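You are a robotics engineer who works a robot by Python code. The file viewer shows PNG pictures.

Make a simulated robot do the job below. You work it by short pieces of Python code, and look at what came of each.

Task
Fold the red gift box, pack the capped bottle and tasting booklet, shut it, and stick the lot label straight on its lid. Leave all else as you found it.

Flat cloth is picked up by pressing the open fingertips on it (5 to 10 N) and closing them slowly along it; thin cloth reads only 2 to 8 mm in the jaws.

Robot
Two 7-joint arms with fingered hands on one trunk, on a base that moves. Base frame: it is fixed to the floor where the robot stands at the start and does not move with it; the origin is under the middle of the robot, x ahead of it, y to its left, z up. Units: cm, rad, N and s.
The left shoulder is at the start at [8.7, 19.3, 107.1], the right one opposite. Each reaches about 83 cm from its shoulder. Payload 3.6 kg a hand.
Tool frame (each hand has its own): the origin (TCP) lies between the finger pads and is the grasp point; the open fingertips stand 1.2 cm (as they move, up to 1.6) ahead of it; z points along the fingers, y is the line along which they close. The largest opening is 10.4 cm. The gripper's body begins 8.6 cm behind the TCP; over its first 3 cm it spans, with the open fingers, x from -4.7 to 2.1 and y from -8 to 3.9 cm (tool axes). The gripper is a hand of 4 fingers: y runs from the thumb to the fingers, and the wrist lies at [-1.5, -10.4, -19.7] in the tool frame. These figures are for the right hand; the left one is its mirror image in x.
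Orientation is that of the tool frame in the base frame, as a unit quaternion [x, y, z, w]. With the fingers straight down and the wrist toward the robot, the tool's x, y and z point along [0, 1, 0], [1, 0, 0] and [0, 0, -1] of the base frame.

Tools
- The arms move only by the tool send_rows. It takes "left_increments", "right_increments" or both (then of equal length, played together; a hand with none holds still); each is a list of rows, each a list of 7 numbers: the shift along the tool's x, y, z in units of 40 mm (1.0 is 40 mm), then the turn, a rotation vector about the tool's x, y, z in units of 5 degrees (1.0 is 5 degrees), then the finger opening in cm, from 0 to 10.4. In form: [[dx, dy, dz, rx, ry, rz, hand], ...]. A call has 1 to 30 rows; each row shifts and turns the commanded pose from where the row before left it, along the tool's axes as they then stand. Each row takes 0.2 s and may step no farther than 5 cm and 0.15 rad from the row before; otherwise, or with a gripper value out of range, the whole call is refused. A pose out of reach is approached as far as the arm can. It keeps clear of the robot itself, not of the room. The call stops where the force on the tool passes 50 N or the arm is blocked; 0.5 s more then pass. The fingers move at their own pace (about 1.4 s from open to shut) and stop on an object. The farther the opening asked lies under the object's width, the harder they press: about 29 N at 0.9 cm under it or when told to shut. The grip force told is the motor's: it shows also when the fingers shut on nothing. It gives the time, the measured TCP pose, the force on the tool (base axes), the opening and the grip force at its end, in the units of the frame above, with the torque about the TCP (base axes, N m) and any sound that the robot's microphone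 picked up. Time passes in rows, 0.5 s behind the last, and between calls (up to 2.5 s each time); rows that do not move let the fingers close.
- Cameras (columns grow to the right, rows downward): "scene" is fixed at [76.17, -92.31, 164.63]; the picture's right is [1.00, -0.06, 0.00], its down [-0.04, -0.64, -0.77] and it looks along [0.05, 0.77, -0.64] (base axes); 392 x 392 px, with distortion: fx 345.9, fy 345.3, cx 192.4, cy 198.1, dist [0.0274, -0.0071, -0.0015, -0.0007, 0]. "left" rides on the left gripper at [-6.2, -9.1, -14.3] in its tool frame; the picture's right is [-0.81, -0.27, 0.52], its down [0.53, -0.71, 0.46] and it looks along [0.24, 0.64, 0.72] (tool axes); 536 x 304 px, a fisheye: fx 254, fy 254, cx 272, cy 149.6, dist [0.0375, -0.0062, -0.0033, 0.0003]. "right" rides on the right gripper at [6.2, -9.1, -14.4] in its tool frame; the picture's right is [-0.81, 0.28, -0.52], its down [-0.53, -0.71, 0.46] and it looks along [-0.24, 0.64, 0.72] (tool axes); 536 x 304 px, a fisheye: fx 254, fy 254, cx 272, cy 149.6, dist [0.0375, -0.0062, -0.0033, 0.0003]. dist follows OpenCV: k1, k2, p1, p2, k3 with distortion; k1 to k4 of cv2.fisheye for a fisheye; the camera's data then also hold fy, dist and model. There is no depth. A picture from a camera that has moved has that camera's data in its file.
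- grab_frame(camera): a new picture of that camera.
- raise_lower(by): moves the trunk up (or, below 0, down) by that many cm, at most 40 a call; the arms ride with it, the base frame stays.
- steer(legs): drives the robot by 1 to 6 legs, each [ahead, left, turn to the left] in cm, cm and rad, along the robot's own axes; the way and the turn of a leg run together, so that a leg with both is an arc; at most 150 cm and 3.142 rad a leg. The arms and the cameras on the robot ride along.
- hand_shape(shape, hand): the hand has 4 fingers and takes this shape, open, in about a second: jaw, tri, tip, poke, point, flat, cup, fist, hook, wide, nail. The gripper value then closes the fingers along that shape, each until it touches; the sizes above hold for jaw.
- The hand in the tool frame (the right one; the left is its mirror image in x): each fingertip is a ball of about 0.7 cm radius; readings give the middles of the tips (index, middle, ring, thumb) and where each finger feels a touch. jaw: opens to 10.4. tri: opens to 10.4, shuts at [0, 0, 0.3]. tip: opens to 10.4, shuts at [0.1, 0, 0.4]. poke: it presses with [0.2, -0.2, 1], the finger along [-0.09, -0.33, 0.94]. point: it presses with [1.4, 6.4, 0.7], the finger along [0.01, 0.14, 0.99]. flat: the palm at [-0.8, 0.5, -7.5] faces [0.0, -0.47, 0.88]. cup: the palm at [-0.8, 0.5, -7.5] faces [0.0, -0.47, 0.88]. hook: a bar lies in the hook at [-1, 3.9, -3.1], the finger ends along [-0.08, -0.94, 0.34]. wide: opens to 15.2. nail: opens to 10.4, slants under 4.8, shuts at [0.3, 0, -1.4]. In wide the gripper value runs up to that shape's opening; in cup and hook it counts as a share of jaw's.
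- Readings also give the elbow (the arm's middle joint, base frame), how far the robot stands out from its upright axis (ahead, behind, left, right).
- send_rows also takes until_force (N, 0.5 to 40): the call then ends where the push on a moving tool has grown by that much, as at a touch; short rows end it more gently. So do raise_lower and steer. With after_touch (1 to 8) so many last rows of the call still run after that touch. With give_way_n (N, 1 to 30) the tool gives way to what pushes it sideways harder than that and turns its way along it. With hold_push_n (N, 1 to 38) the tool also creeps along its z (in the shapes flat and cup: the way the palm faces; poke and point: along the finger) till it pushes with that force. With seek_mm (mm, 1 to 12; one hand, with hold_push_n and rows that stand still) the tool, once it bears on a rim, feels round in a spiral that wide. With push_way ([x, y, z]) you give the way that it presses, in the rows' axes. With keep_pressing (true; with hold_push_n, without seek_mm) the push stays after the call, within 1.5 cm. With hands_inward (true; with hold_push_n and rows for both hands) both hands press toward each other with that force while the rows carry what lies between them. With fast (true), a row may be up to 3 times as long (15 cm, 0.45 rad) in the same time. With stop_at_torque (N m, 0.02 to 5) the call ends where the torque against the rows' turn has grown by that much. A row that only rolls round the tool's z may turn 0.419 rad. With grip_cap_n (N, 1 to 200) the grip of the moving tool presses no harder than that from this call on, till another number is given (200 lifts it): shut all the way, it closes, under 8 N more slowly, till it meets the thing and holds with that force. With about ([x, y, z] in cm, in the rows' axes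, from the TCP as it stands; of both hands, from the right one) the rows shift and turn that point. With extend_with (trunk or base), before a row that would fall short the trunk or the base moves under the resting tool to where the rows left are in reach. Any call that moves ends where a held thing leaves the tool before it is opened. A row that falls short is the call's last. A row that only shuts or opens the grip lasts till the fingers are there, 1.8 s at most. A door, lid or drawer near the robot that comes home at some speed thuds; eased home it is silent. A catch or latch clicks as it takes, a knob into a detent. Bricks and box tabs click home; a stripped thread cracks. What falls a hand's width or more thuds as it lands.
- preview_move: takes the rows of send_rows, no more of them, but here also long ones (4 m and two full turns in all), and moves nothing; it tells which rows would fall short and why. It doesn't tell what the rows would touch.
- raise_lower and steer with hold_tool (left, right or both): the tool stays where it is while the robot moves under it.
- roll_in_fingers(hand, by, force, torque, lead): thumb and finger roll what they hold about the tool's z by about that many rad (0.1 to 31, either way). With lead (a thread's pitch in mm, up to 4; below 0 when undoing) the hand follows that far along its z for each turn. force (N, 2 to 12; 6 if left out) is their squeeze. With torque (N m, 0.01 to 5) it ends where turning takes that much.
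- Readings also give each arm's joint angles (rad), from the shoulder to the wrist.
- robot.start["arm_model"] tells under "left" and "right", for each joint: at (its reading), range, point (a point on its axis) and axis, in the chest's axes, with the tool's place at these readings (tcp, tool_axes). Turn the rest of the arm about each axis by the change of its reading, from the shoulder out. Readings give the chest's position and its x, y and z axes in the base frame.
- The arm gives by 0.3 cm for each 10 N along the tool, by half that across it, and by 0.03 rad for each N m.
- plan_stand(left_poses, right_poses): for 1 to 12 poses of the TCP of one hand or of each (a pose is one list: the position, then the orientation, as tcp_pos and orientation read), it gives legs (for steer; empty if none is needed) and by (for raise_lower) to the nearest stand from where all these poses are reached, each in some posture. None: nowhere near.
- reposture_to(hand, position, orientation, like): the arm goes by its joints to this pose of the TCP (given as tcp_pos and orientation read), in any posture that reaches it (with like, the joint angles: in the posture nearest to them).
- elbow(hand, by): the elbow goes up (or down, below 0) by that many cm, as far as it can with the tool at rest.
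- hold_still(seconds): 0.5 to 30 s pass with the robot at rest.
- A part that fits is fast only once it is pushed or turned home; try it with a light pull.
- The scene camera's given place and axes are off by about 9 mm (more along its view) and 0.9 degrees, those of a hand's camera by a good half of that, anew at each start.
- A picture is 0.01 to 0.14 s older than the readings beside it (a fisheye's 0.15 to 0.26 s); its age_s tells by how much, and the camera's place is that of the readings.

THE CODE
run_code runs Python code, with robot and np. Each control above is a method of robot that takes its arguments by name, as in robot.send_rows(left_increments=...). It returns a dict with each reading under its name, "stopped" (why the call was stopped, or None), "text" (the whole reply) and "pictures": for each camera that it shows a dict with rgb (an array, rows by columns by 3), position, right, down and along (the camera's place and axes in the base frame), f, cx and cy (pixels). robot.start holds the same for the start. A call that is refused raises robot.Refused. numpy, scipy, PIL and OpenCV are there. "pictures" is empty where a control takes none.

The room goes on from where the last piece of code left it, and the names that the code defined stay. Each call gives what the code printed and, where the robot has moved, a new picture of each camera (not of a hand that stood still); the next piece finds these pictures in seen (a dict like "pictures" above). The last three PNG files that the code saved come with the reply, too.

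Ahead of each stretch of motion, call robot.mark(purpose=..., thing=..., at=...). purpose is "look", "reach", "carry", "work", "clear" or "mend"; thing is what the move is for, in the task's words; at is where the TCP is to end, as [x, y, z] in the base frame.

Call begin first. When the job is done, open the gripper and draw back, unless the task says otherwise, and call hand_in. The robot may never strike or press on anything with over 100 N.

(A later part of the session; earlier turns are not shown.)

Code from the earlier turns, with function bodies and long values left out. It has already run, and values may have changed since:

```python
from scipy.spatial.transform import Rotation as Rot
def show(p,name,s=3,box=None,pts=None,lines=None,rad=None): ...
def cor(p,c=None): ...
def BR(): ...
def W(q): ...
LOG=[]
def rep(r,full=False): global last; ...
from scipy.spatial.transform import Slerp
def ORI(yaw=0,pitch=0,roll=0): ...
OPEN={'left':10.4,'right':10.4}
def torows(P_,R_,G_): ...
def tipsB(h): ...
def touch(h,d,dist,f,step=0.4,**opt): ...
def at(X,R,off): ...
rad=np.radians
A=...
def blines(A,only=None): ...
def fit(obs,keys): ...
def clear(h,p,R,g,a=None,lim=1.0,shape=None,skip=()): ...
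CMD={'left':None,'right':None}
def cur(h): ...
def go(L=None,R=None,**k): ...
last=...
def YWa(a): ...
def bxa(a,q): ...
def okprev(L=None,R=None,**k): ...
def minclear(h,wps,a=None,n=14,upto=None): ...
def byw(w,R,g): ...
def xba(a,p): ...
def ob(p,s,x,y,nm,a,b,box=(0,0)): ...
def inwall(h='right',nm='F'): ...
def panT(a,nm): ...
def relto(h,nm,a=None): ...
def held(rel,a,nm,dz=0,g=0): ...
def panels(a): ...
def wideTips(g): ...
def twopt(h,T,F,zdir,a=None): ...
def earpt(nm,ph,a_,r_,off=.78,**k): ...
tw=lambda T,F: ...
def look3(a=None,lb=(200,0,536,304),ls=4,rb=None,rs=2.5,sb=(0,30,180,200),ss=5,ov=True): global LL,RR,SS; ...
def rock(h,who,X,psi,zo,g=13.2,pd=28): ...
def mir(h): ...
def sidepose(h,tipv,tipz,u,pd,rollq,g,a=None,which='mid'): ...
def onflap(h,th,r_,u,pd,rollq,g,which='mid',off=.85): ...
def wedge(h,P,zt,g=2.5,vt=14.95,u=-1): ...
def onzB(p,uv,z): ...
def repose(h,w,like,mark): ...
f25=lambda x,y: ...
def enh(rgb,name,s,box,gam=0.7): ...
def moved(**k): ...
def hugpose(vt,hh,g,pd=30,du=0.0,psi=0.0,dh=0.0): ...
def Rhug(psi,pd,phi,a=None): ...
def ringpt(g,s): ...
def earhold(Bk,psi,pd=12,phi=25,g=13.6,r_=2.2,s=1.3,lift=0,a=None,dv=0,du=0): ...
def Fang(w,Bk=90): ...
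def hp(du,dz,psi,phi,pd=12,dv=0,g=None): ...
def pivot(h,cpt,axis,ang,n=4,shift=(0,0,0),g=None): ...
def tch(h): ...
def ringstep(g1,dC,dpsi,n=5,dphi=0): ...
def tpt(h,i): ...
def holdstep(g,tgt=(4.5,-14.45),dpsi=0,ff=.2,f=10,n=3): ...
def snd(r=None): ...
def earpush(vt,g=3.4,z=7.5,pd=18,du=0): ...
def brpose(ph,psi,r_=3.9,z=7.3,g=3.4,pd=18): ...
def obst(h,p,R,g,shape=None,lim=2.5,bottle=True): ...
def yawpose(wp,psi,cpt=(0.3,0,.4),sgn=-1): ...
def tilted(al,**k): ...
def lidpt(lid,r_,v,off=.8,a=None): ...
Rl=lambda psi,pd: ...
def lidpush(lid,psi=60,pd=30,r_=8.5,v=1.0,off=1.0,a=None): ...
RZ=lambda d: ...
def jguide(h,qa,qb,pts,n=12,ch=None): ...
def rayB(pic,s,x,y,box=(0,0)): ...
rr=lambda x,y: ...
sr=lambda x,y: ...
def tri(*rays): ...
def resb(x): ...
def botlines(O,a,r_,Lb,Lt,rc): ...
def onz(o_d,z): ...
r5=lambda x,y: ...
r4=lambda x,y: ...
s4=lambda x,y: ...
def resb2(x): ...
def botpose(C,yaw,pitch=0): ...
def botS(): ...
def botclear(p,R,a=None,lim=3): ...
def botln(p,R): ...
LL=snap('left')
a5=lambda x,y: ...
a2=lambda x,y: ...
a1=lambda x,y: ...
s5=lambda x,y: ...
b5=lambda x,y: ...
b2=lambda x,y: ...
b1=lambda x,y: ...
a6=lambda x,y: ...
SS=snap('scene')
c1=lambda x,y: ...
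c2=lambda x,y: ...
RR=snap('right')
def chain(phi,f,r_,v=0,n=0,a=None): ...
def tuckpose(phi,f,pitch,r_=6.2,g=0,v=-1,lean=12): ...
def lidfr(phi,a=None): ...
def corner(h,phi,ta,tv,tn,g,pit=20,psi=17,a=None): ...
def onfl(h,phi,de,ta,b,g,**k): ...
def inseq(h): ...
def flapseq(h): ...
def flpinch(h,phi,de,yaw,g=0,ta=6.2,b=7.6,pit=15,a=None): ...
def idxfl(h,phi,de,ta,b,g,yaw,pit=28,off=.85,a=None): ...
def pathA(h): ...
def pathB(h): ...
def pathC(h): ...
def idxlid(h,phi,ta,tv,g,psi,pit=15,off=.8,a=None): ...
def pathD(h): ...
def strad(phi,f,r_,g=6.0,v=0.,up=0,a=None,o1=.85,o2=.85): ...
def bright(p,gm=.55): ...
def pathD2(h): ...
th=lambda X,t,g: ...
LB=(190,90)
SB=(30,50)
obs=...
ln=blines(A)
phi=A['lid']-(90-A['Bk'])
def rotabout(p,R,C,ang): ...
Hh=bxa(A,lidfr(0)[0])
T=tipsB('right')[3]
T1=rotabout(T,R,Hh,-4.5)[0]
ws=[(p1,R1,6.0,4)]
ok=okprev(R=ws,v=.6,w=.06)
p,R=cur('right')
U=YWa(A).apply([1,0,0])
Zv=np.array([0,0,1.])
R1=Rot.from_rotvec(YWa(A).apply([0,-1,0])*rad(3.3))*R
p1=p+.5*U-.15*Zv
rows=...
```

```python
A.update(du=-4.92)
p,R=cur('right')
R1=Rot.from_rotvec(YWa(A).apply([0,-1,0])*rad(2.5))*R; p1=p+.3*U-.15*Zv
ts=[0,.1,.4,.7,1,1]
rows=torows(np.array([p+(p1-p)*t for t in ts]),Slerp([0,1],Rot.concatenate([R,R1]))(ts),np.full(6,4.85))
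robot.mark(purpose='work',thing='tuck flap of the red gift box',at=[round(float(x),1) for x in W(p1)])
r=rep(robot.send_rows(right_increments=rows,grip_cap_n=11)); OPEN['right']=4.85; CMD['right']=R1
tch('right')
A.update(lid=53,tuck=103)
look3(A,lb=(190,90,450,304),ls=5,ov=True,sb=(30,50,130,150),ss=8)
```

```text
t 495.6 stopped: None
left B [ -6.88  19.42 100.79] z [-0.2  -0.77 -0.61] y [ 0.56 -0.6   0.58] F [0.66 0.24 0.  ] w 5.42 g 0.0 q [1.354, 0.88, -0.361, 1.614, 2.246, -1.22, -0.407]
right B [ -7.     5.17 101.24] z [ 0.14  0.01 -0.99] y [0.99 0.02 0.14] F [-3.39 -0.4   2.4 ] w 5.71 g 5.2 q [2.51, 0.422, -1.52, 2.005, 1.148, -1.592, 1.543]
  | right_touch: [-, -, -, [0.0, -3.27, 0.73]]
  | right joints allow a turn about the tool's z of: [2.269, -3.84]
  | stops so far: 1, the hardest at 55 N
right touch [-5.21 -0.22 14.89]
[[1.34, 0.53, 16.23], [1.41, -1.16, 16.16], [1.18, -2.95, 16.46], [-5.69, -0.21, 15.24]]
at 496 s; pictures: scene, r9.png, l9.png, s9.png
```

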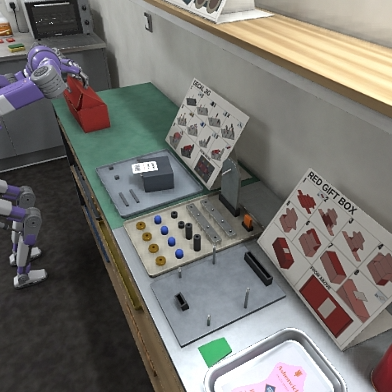

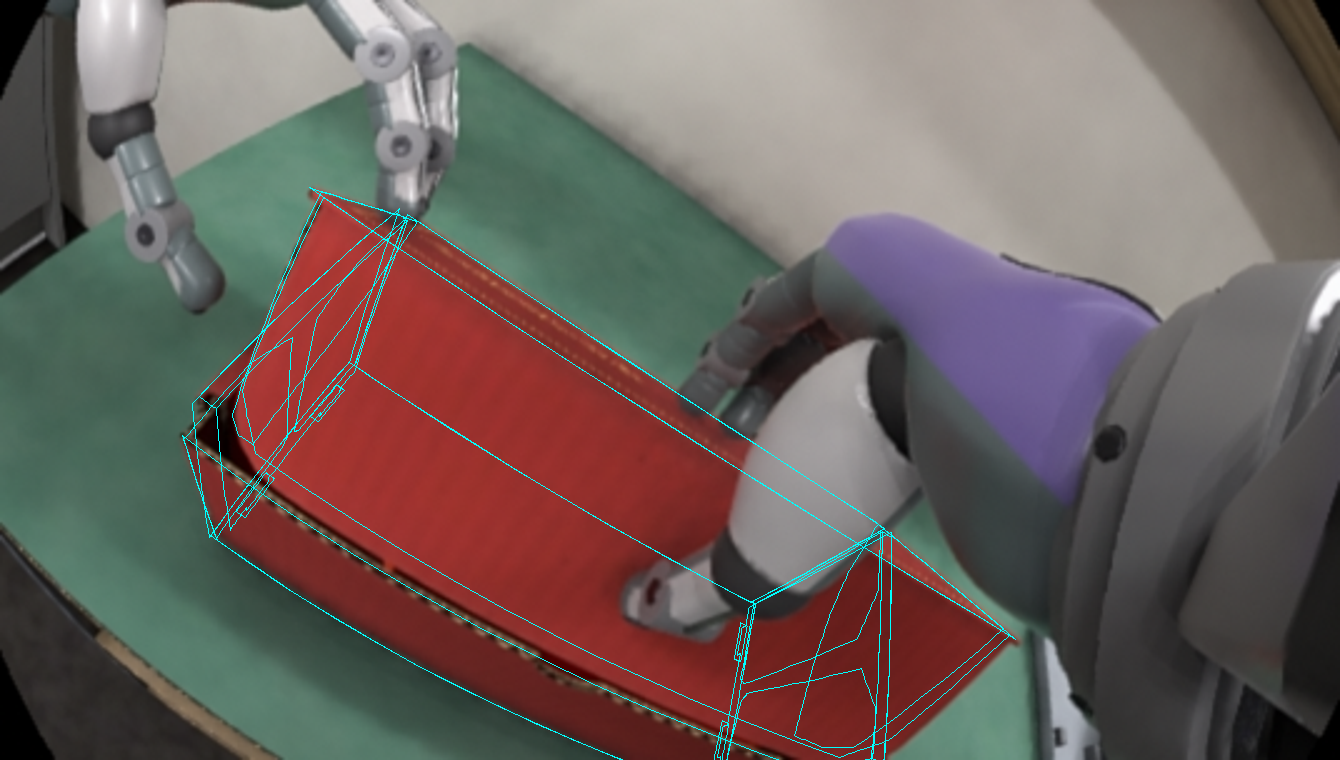

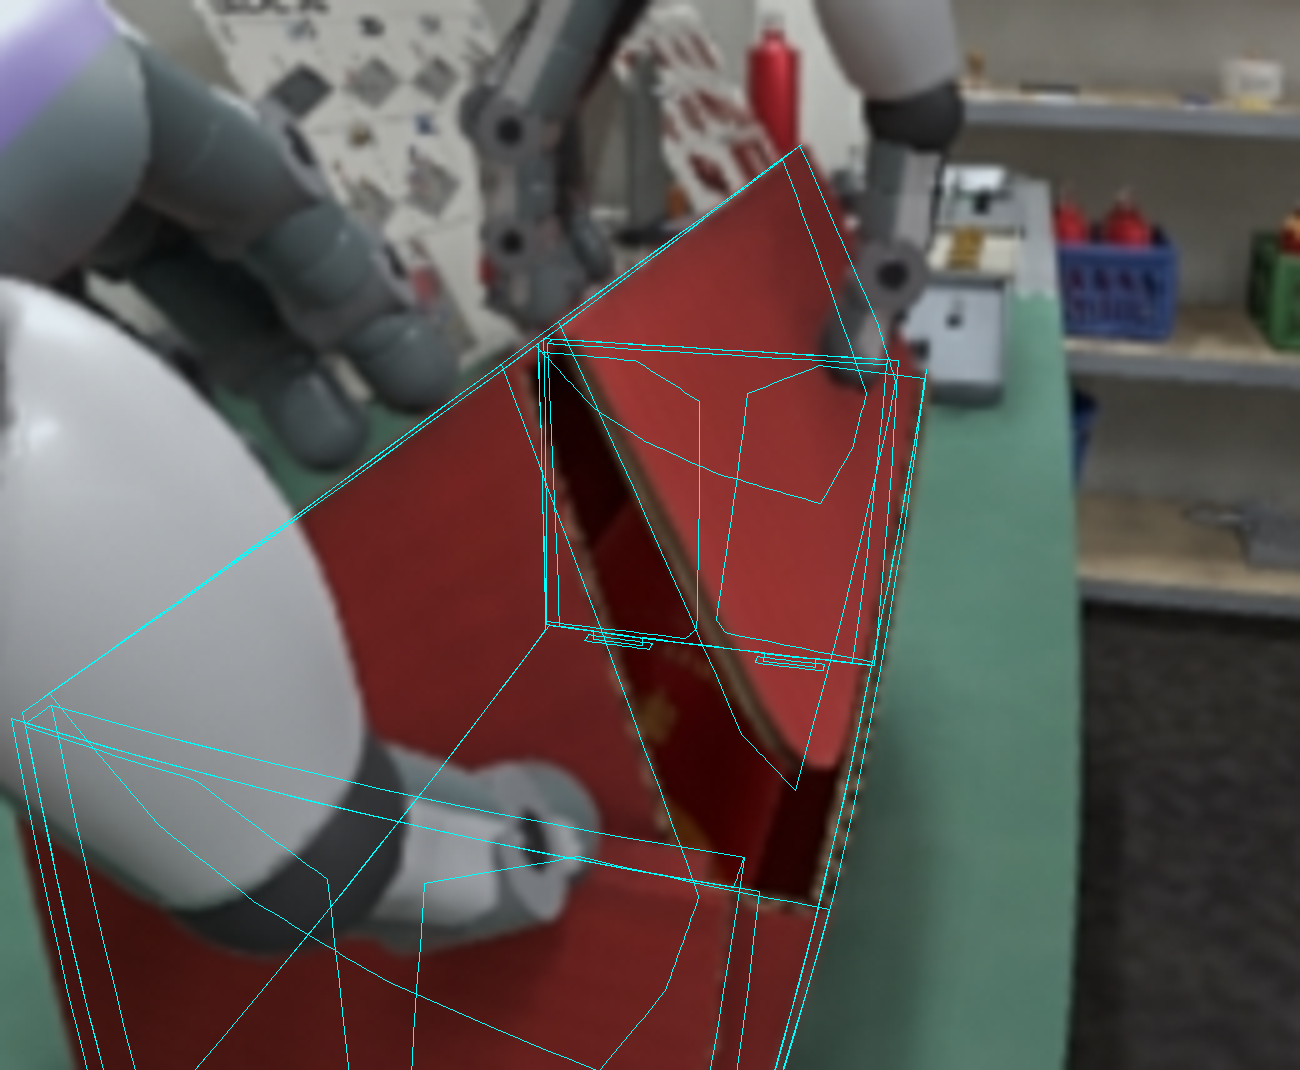

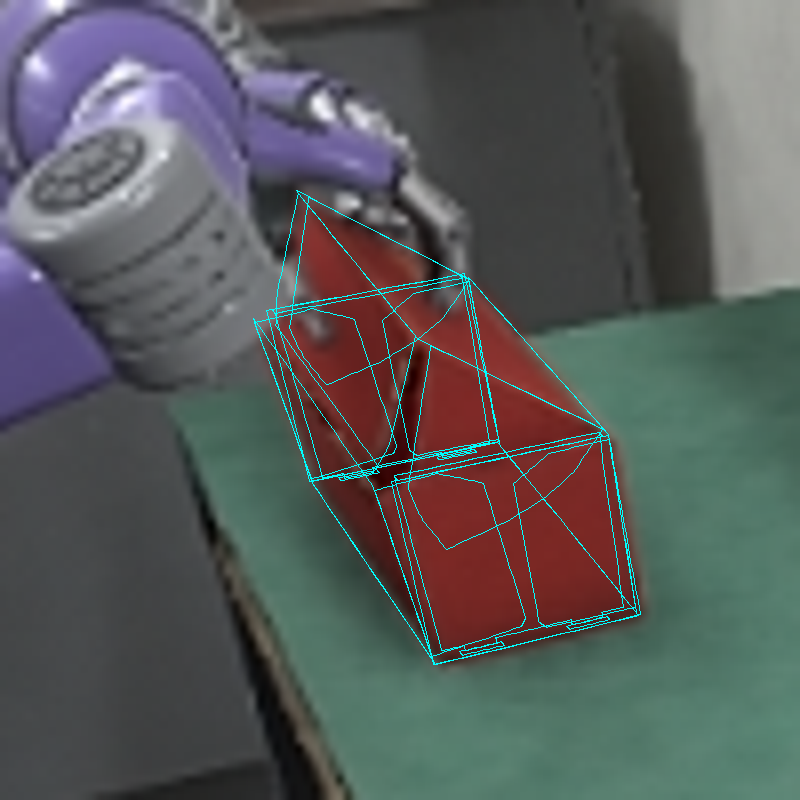

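```python
p,R=cur('right'); Hh=bxa(A,lidfr(0)[0])
ws=[rotabout(p,R,Hh,a_)+(4.85,2) for a_ in(4,8.5)]
ws=[(w[0]+U*.08*(i+1),)+w[1:] for i,w in enumerate(ws)]
ok=okprev(R=ws,v=.6,w=.06); print(ok)
if ok[0]:
    r=go(R=ws,v=.6,w=.06,mark=('work','tuck flap and lid of the red gift box','R'),until_force=8)
    tch('right')
    A.update(lid=61,tuck=100)
    look3(A,lb=(190,90,450,304),ls=5,ov=True,sb=(30,50,130,150),ss=8)
```

```text
(True, 6, 'every row is in reach')
t 497.3 stopped: None
left B [ -6.88  19.42 100.79] z [-0.2  -0.77 -0.61] y [ 0.56 -0.6   0.58] F [ 0.18  0.14 -0.5 ] w 5.42 g 0.0 q [1.344, 0.878, -0.363, 1.611, 2.246, -1.22, -0.417]
right B [ -7.37   5.36 100.14] z [ 0.29  0.01 -0.96] y [0.96 0.02 0.29] F [-3.18  0.28  3.5 ] w 5.62 g 4.4 q [2.492, 0.424, -1.595, 2.147, 0.955, -1.616, 1.688]
  | right_touch: [[0.63, 2.91, 0.74], -, -, [0.02, -3.12, 0.63]]
  | right joints allow a turn about the tool's z of: [1.571, -4.189]
  | stops so far: 1, the hardest at 55 N
right touch [ 0.54  0.68 15.09]
right touch [-5.27 -0.01 13.48]
[[0.9, 0.73, 15.63], [0.98, -0.96, 15.58], [0.71, -2.76, 15.85], [-5.74, 0.0, 13.72]]
at 497 s; pictures: scene, right, r9.png, l9.png, s9.png
```

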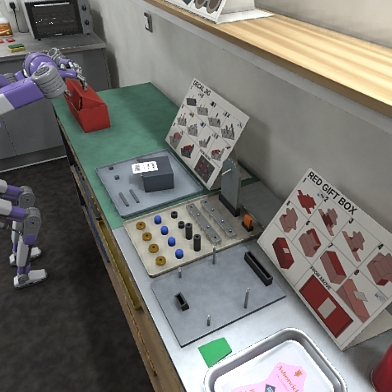

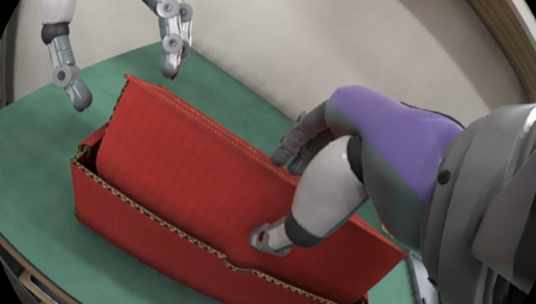

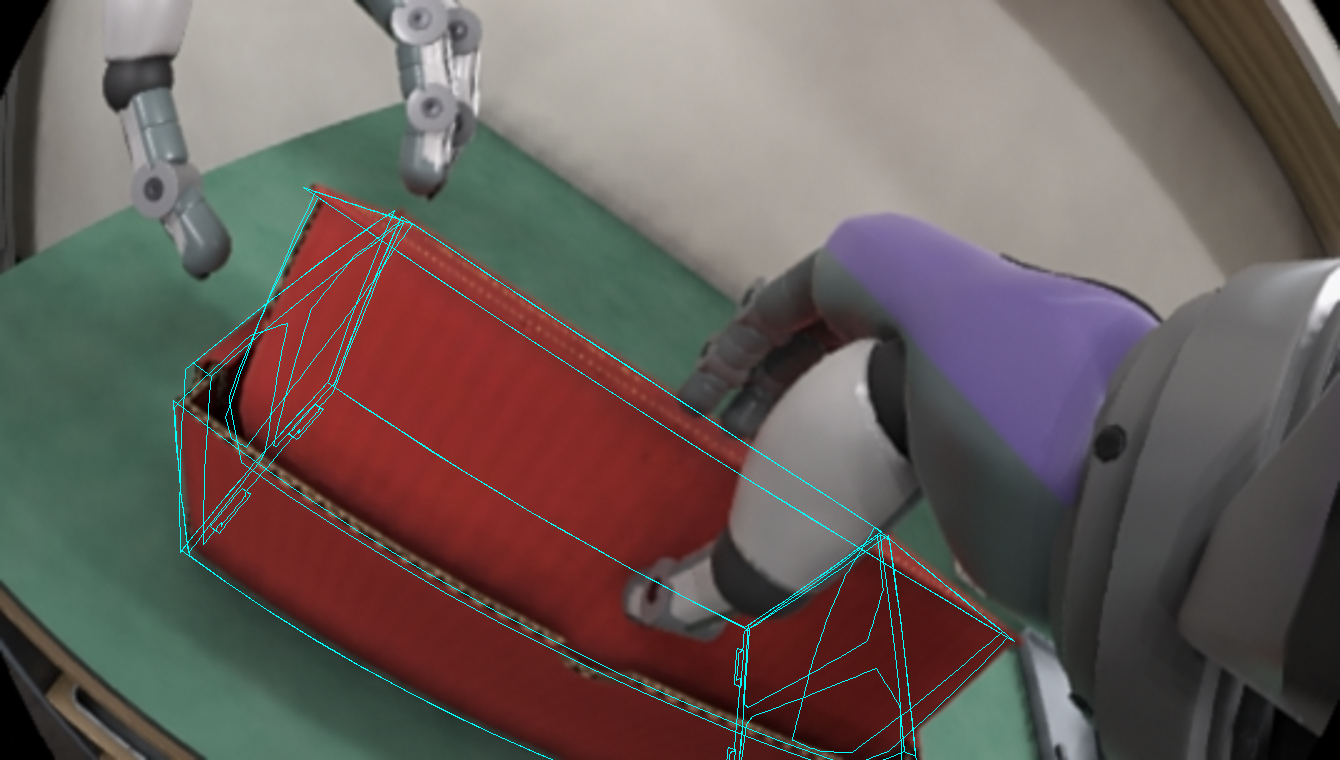

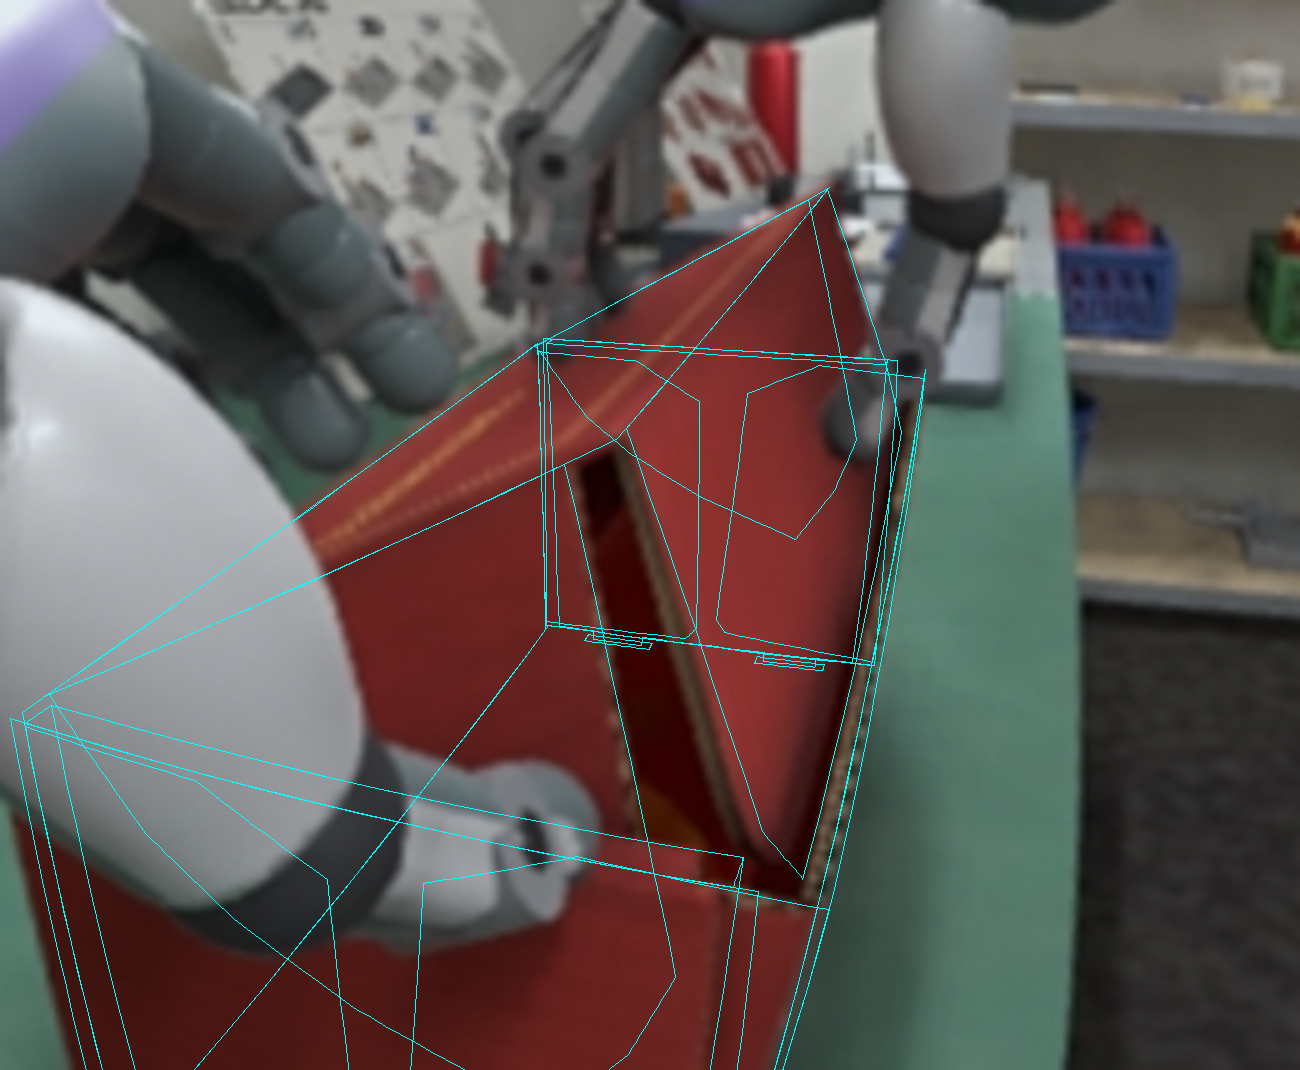

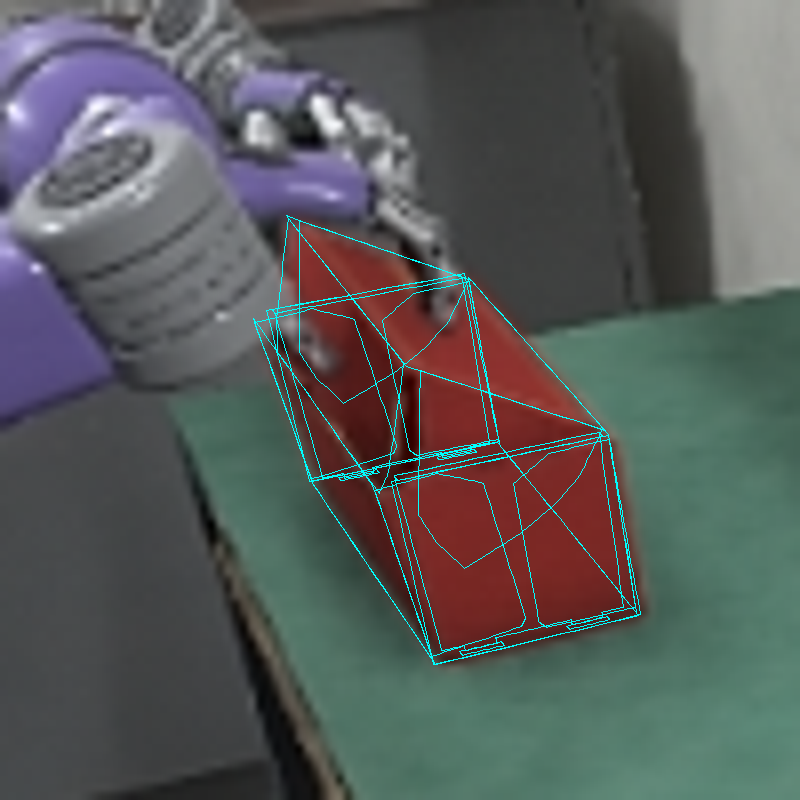

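```python
def finglid(phi,ta,g,pit,v=-1.0,off=.75,a=None):
    a=a or A; H,d,n=lidfr(phi,a); R=ORI(a['yaw'],pit); return (at(bxa(a,H+ta*d+off*n+np.array([0,v,0])),R,wideTips(g)[1]),R,g)
SQ=((63,7.0,6.8,12),(70,7.2,7.8,8),(79,7.4,8.0,8),(88,7.5,8.0,10))
ws=[finglid(*s)+(2,) for s in SQ]
for s,w in zip(SQ,ws): print(s,xba(A,w[0]+w[1].apply(wideTips(w[2])[3])).round(1),clear('right',w[0],w[1],w[2],dict(A,lid=s[0]+1,tuck=93),lim=1.2,shape='wide'))
ok=okprev(R=ws,v=1,w=.08); print(ok)
if ok[0]:
    r=go(R=ws,v=1,w=.08,mark=('work','lid of the red gift box','R'),until_force=16)
    tch('right')
    A.update(lid=89,tuck=88)
    look3(A,lb=(190,90,450,304),ls=5,ov=True,sb=(30,50,130,150),ss=8)
```

```text
(63, 7.0, 6.8, 12) [-7.6  0.1 13.6] {'lid:middletip': -0.0, 'lid:indextip': 0.0, 'lid:ringtip': 0.3, 'tuck:thumbtip': 1.1}
(70, 7.2, 7.8, 8) [-9.3  0.1 13.3] {'lid:middletip': -0.0, 'lid:indextip': 0.0, 'lid:ringtip': 0.4}
(79, 7.4, 8.0, 8) [-10.1   0.1  12.3] {'lid:middletip': -0.0, 'lid:indextip': 0.0, 'lid:ringtip': 0.4}
(88, 7.5, 8.0, 10) [-10.4   0.1  10.8] {'lid:middletip': -0.0, 'lid:indextip': 0.0, 'lid:ringtip': 0.4}
(True, 10, 'every row is in reach')
t 500.0 stopped: None
left B [ -6.76  19.55 100.64] z [-0.2  -0.77 -0.61] y [ 0.55 -0.6   0.58] F [-0.54  0.25 -0.3 ] w 5.42 g 0.1 q [1.347, 0.878, -0.363, 1.611, 2.246, -1.222, -0.414]
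right B [-10.47   5.3   96.98] z [ 0.18  0.01 -0.98] y [0.98 0.01 0.18] F [ 1.08 -0.06  4.5 ] w 8.34 g 0.0 q [2.463, 0.415, -1.593, 2.203, 1.031, -1.648, 1.759]
  | right_touch: [-, [-1.11, 4.8, 1.35], -, -]
  | right joints allow a turn about the tool's z of: [1.745, -4.363]
  | stops so far: 1, the hardest at 55 N
right touch [-0.59 -1.14 11.31]
[[-0.89, 0.55, 12.29], [-0.68, -1.1, 12.34], [-0.91, -2.75, 12.69], [-10.2, -0.17, 10.63]]
at 500 s; pictures: scene, right, r9.png, l9.png, s9.png
```

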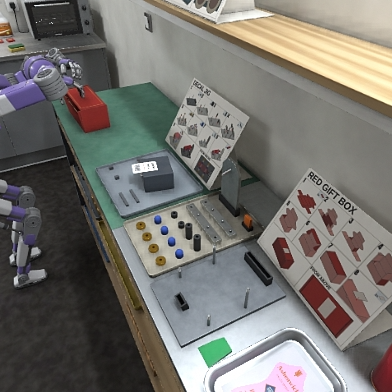

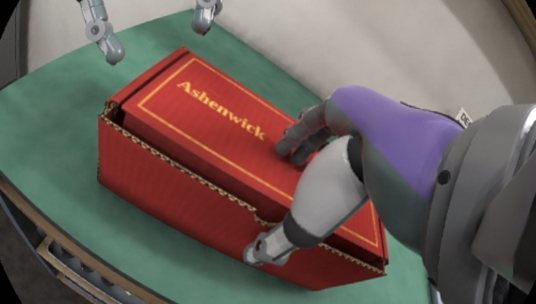

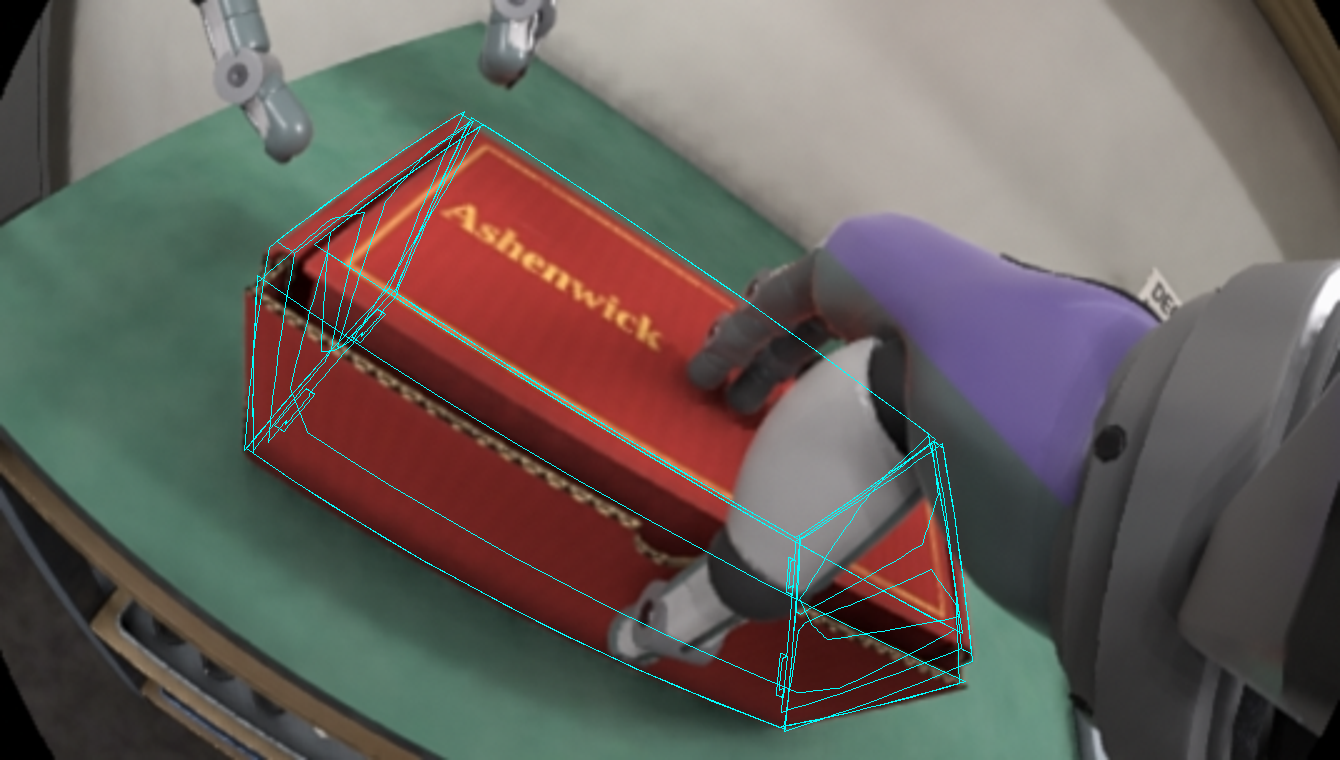

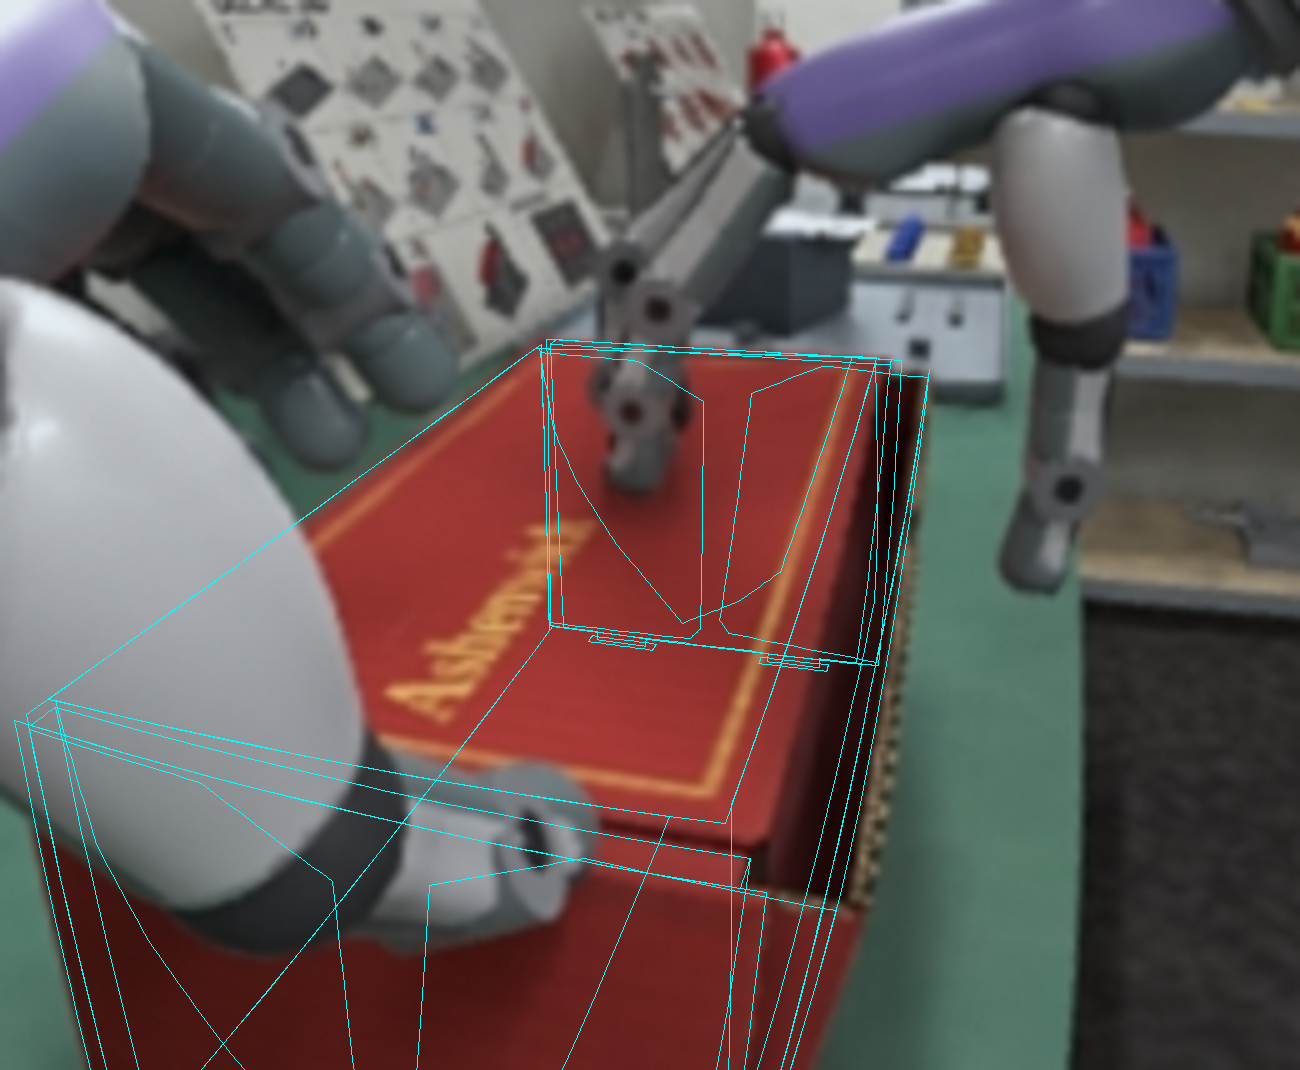

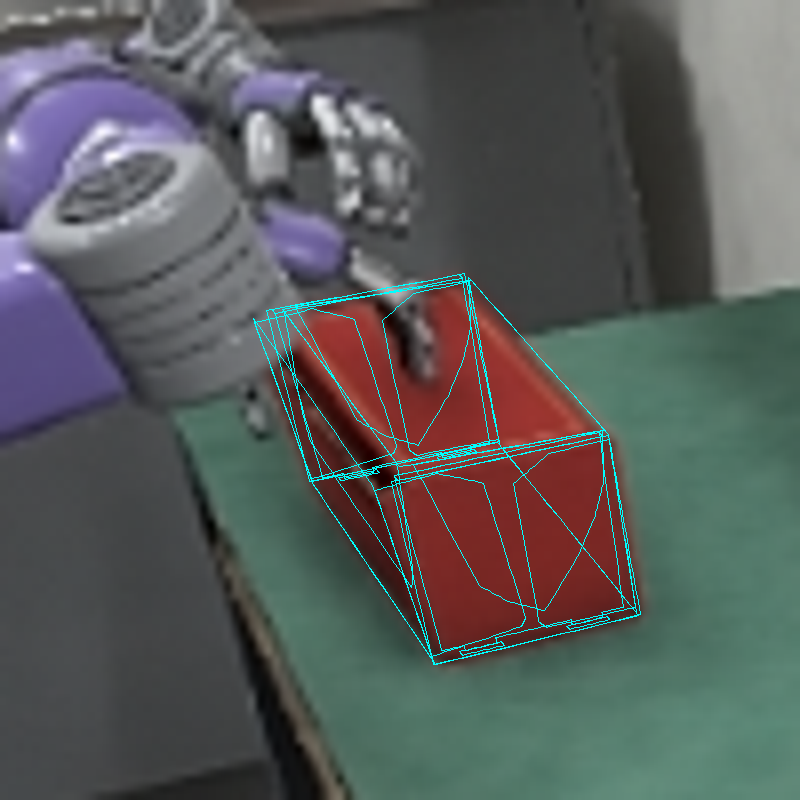

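```python
p,R=cur('right'); robot.mark(purpose='work',thing='lid of the red gift box',at=[round(float(x),1) for x in W(p-Zv*.7)])
r=touch('right',[0,0,-1],.7,6,step=.18); tch('right')
A.update(lid=94,tuck=86)
look3(A,lb=(190,90,450,304),ls=5,ov=False,sb=(30,50,130,150),ss=8)
```

```text
t 501.4 stopped: None
left B [ -6.78  19.54 100.64] z [-0.2  -0.77 -0.61] y [ 0.55 -0.6   0.58] F [ 0.09 -0.04 -0.1 ] w 5.42 g 0.0 q [1.347, 0.878, -0.363, 1.611, 2.246, -1.222, -0.414]
right B [-10.62   5.21  96.21] z [ 0.18  0.   -0.98] y [0.98 0.01 0.18] F [-0.79 -0.74  2.7 ] w 8.1 g 0.0 q [2.449, 0.412, -1.607, 2.211, 1.009, -1.649, 1.768]
  | right_touch: [-, [-0.85, 4.59, 1.15], -, -]
  | right joints allow a turn about the tool's z of: [1.745, -4.363]
  | stops so far: 1, the hardest at 55 N
right touch [-0.98 -0.95 10.75]
[[-1.04, 0.48, 11.51], [-1.12, -1.21, 11.45], [-1.06, -2.82, 11.93], [-10.35, -0.27, 9.87]]
at 501 s; pictures: scene, right, r9.png, l9.png, s9.png
```

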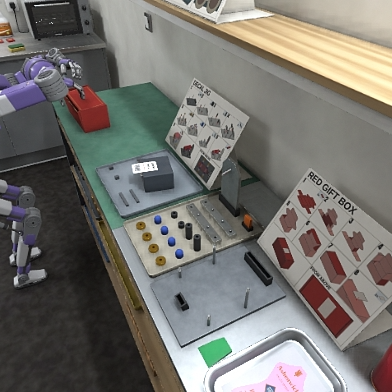

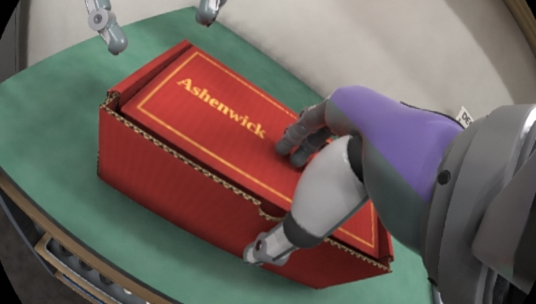

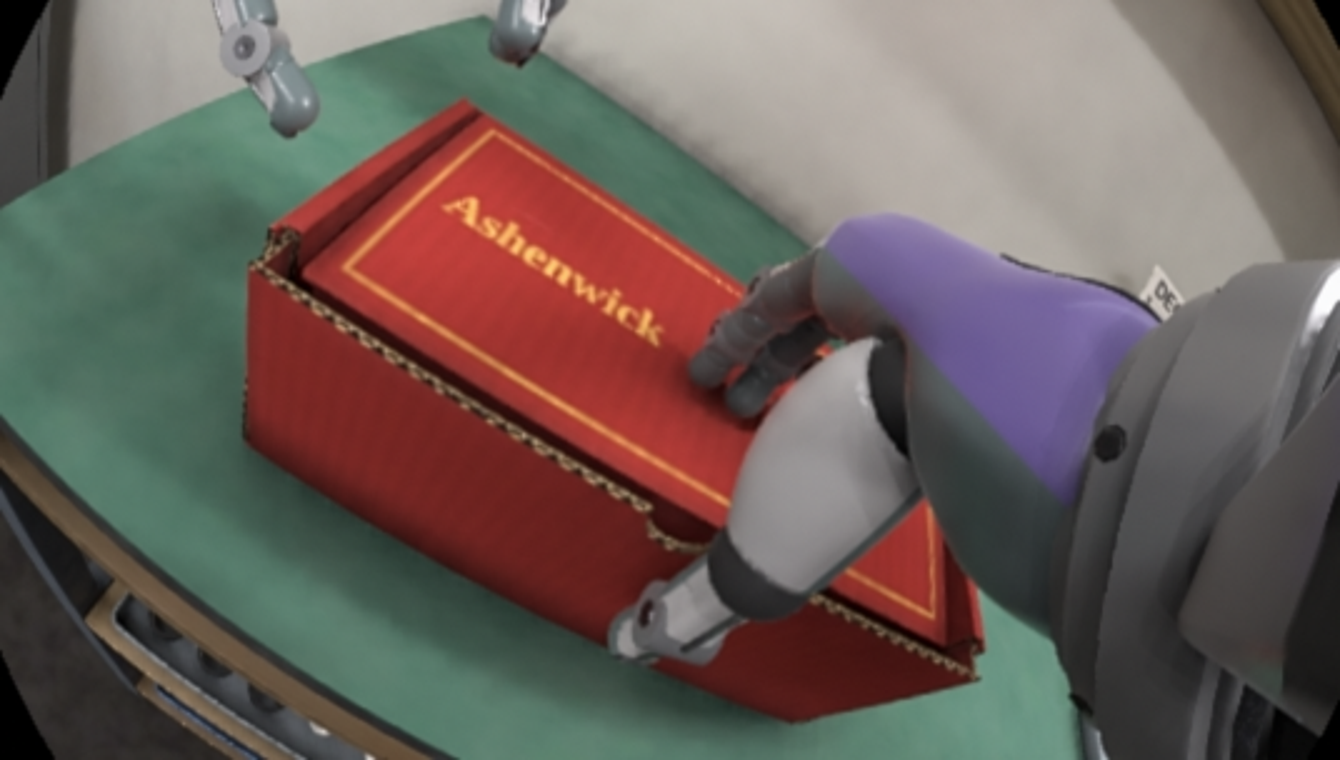

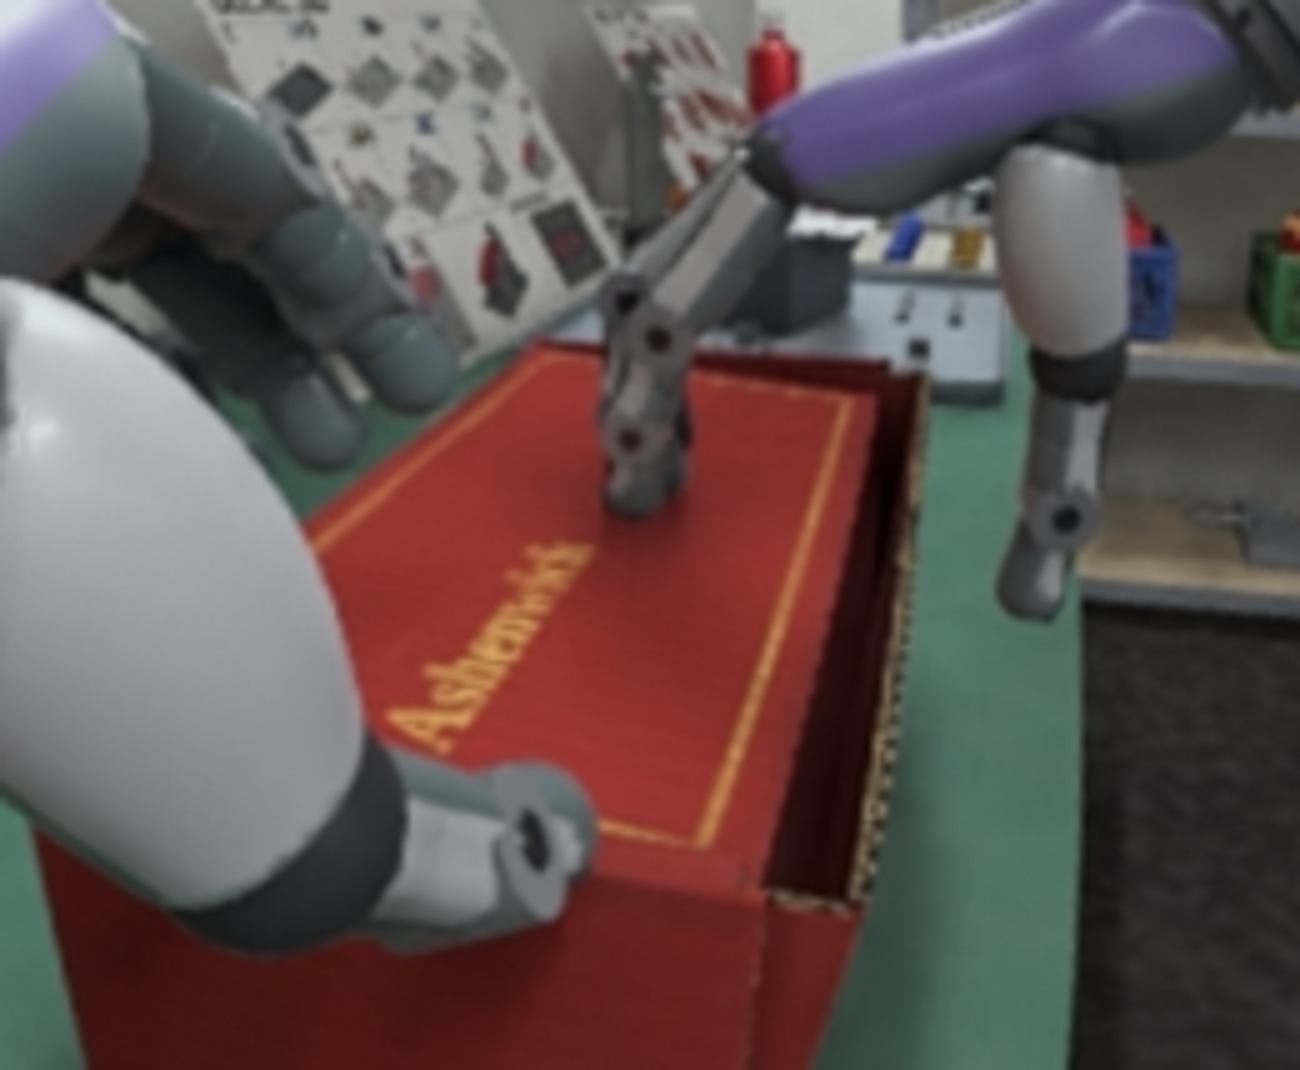

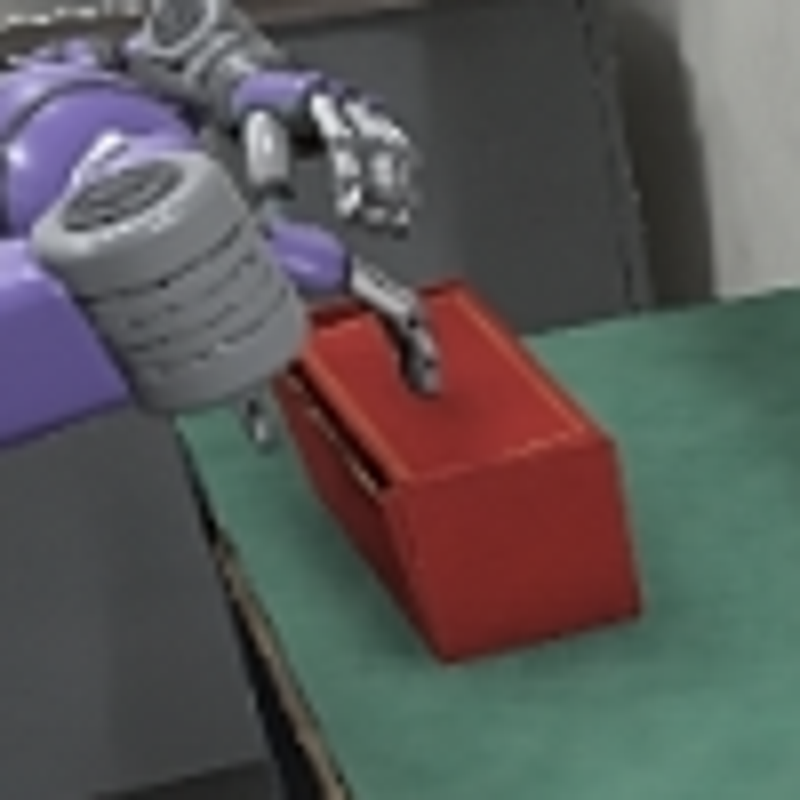

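```python
p,R=cur('right')
go(R=[(p+Zv*1.6,R,8.0,4)],v=.6,mark=('clear','lid of the red gift box','R')); tch('right')
look3(A,lb=(190,90,450,304),ls=5,ov=False,sb=(30,50,130,150),ss=8)
```

```text
t 502.9 stopped: None
left B [ -6.75  19.55 100.63] z [-0.2  -0.77 -0.61] y [ 0.55 -0.6   0.58] F [-0.07 -0.63 -0.8 ] w 5.42 g 0.2 q [1.347, 0.878, -0.363, 1.611, 2.246, -1.222, -0.414]
right B [-10.51   5.36  97.56] z [ 0.18 -0.   -0.98] y [0.98 0.01 0.18] F [-0.09  0.04 -0.4 ] w 8.14 g 0.1 q [2.468, 0.412, -1.576, 2.192, 1.052, -1.66, 1.74]
  | right joints allow a turn about the tool's z of: [1.745, -4.363]
  | stops so far: 1, the hardest at 55 N
[[-0.93, 0.63, 12.84], [-0.83, -1.07, 12.78], [-0.94, -2.67, 13.26], [-10.24, -0.13, 11.24]]
at 503 s; pictures: scene, right, r9.png, l9.png, s9.png
```

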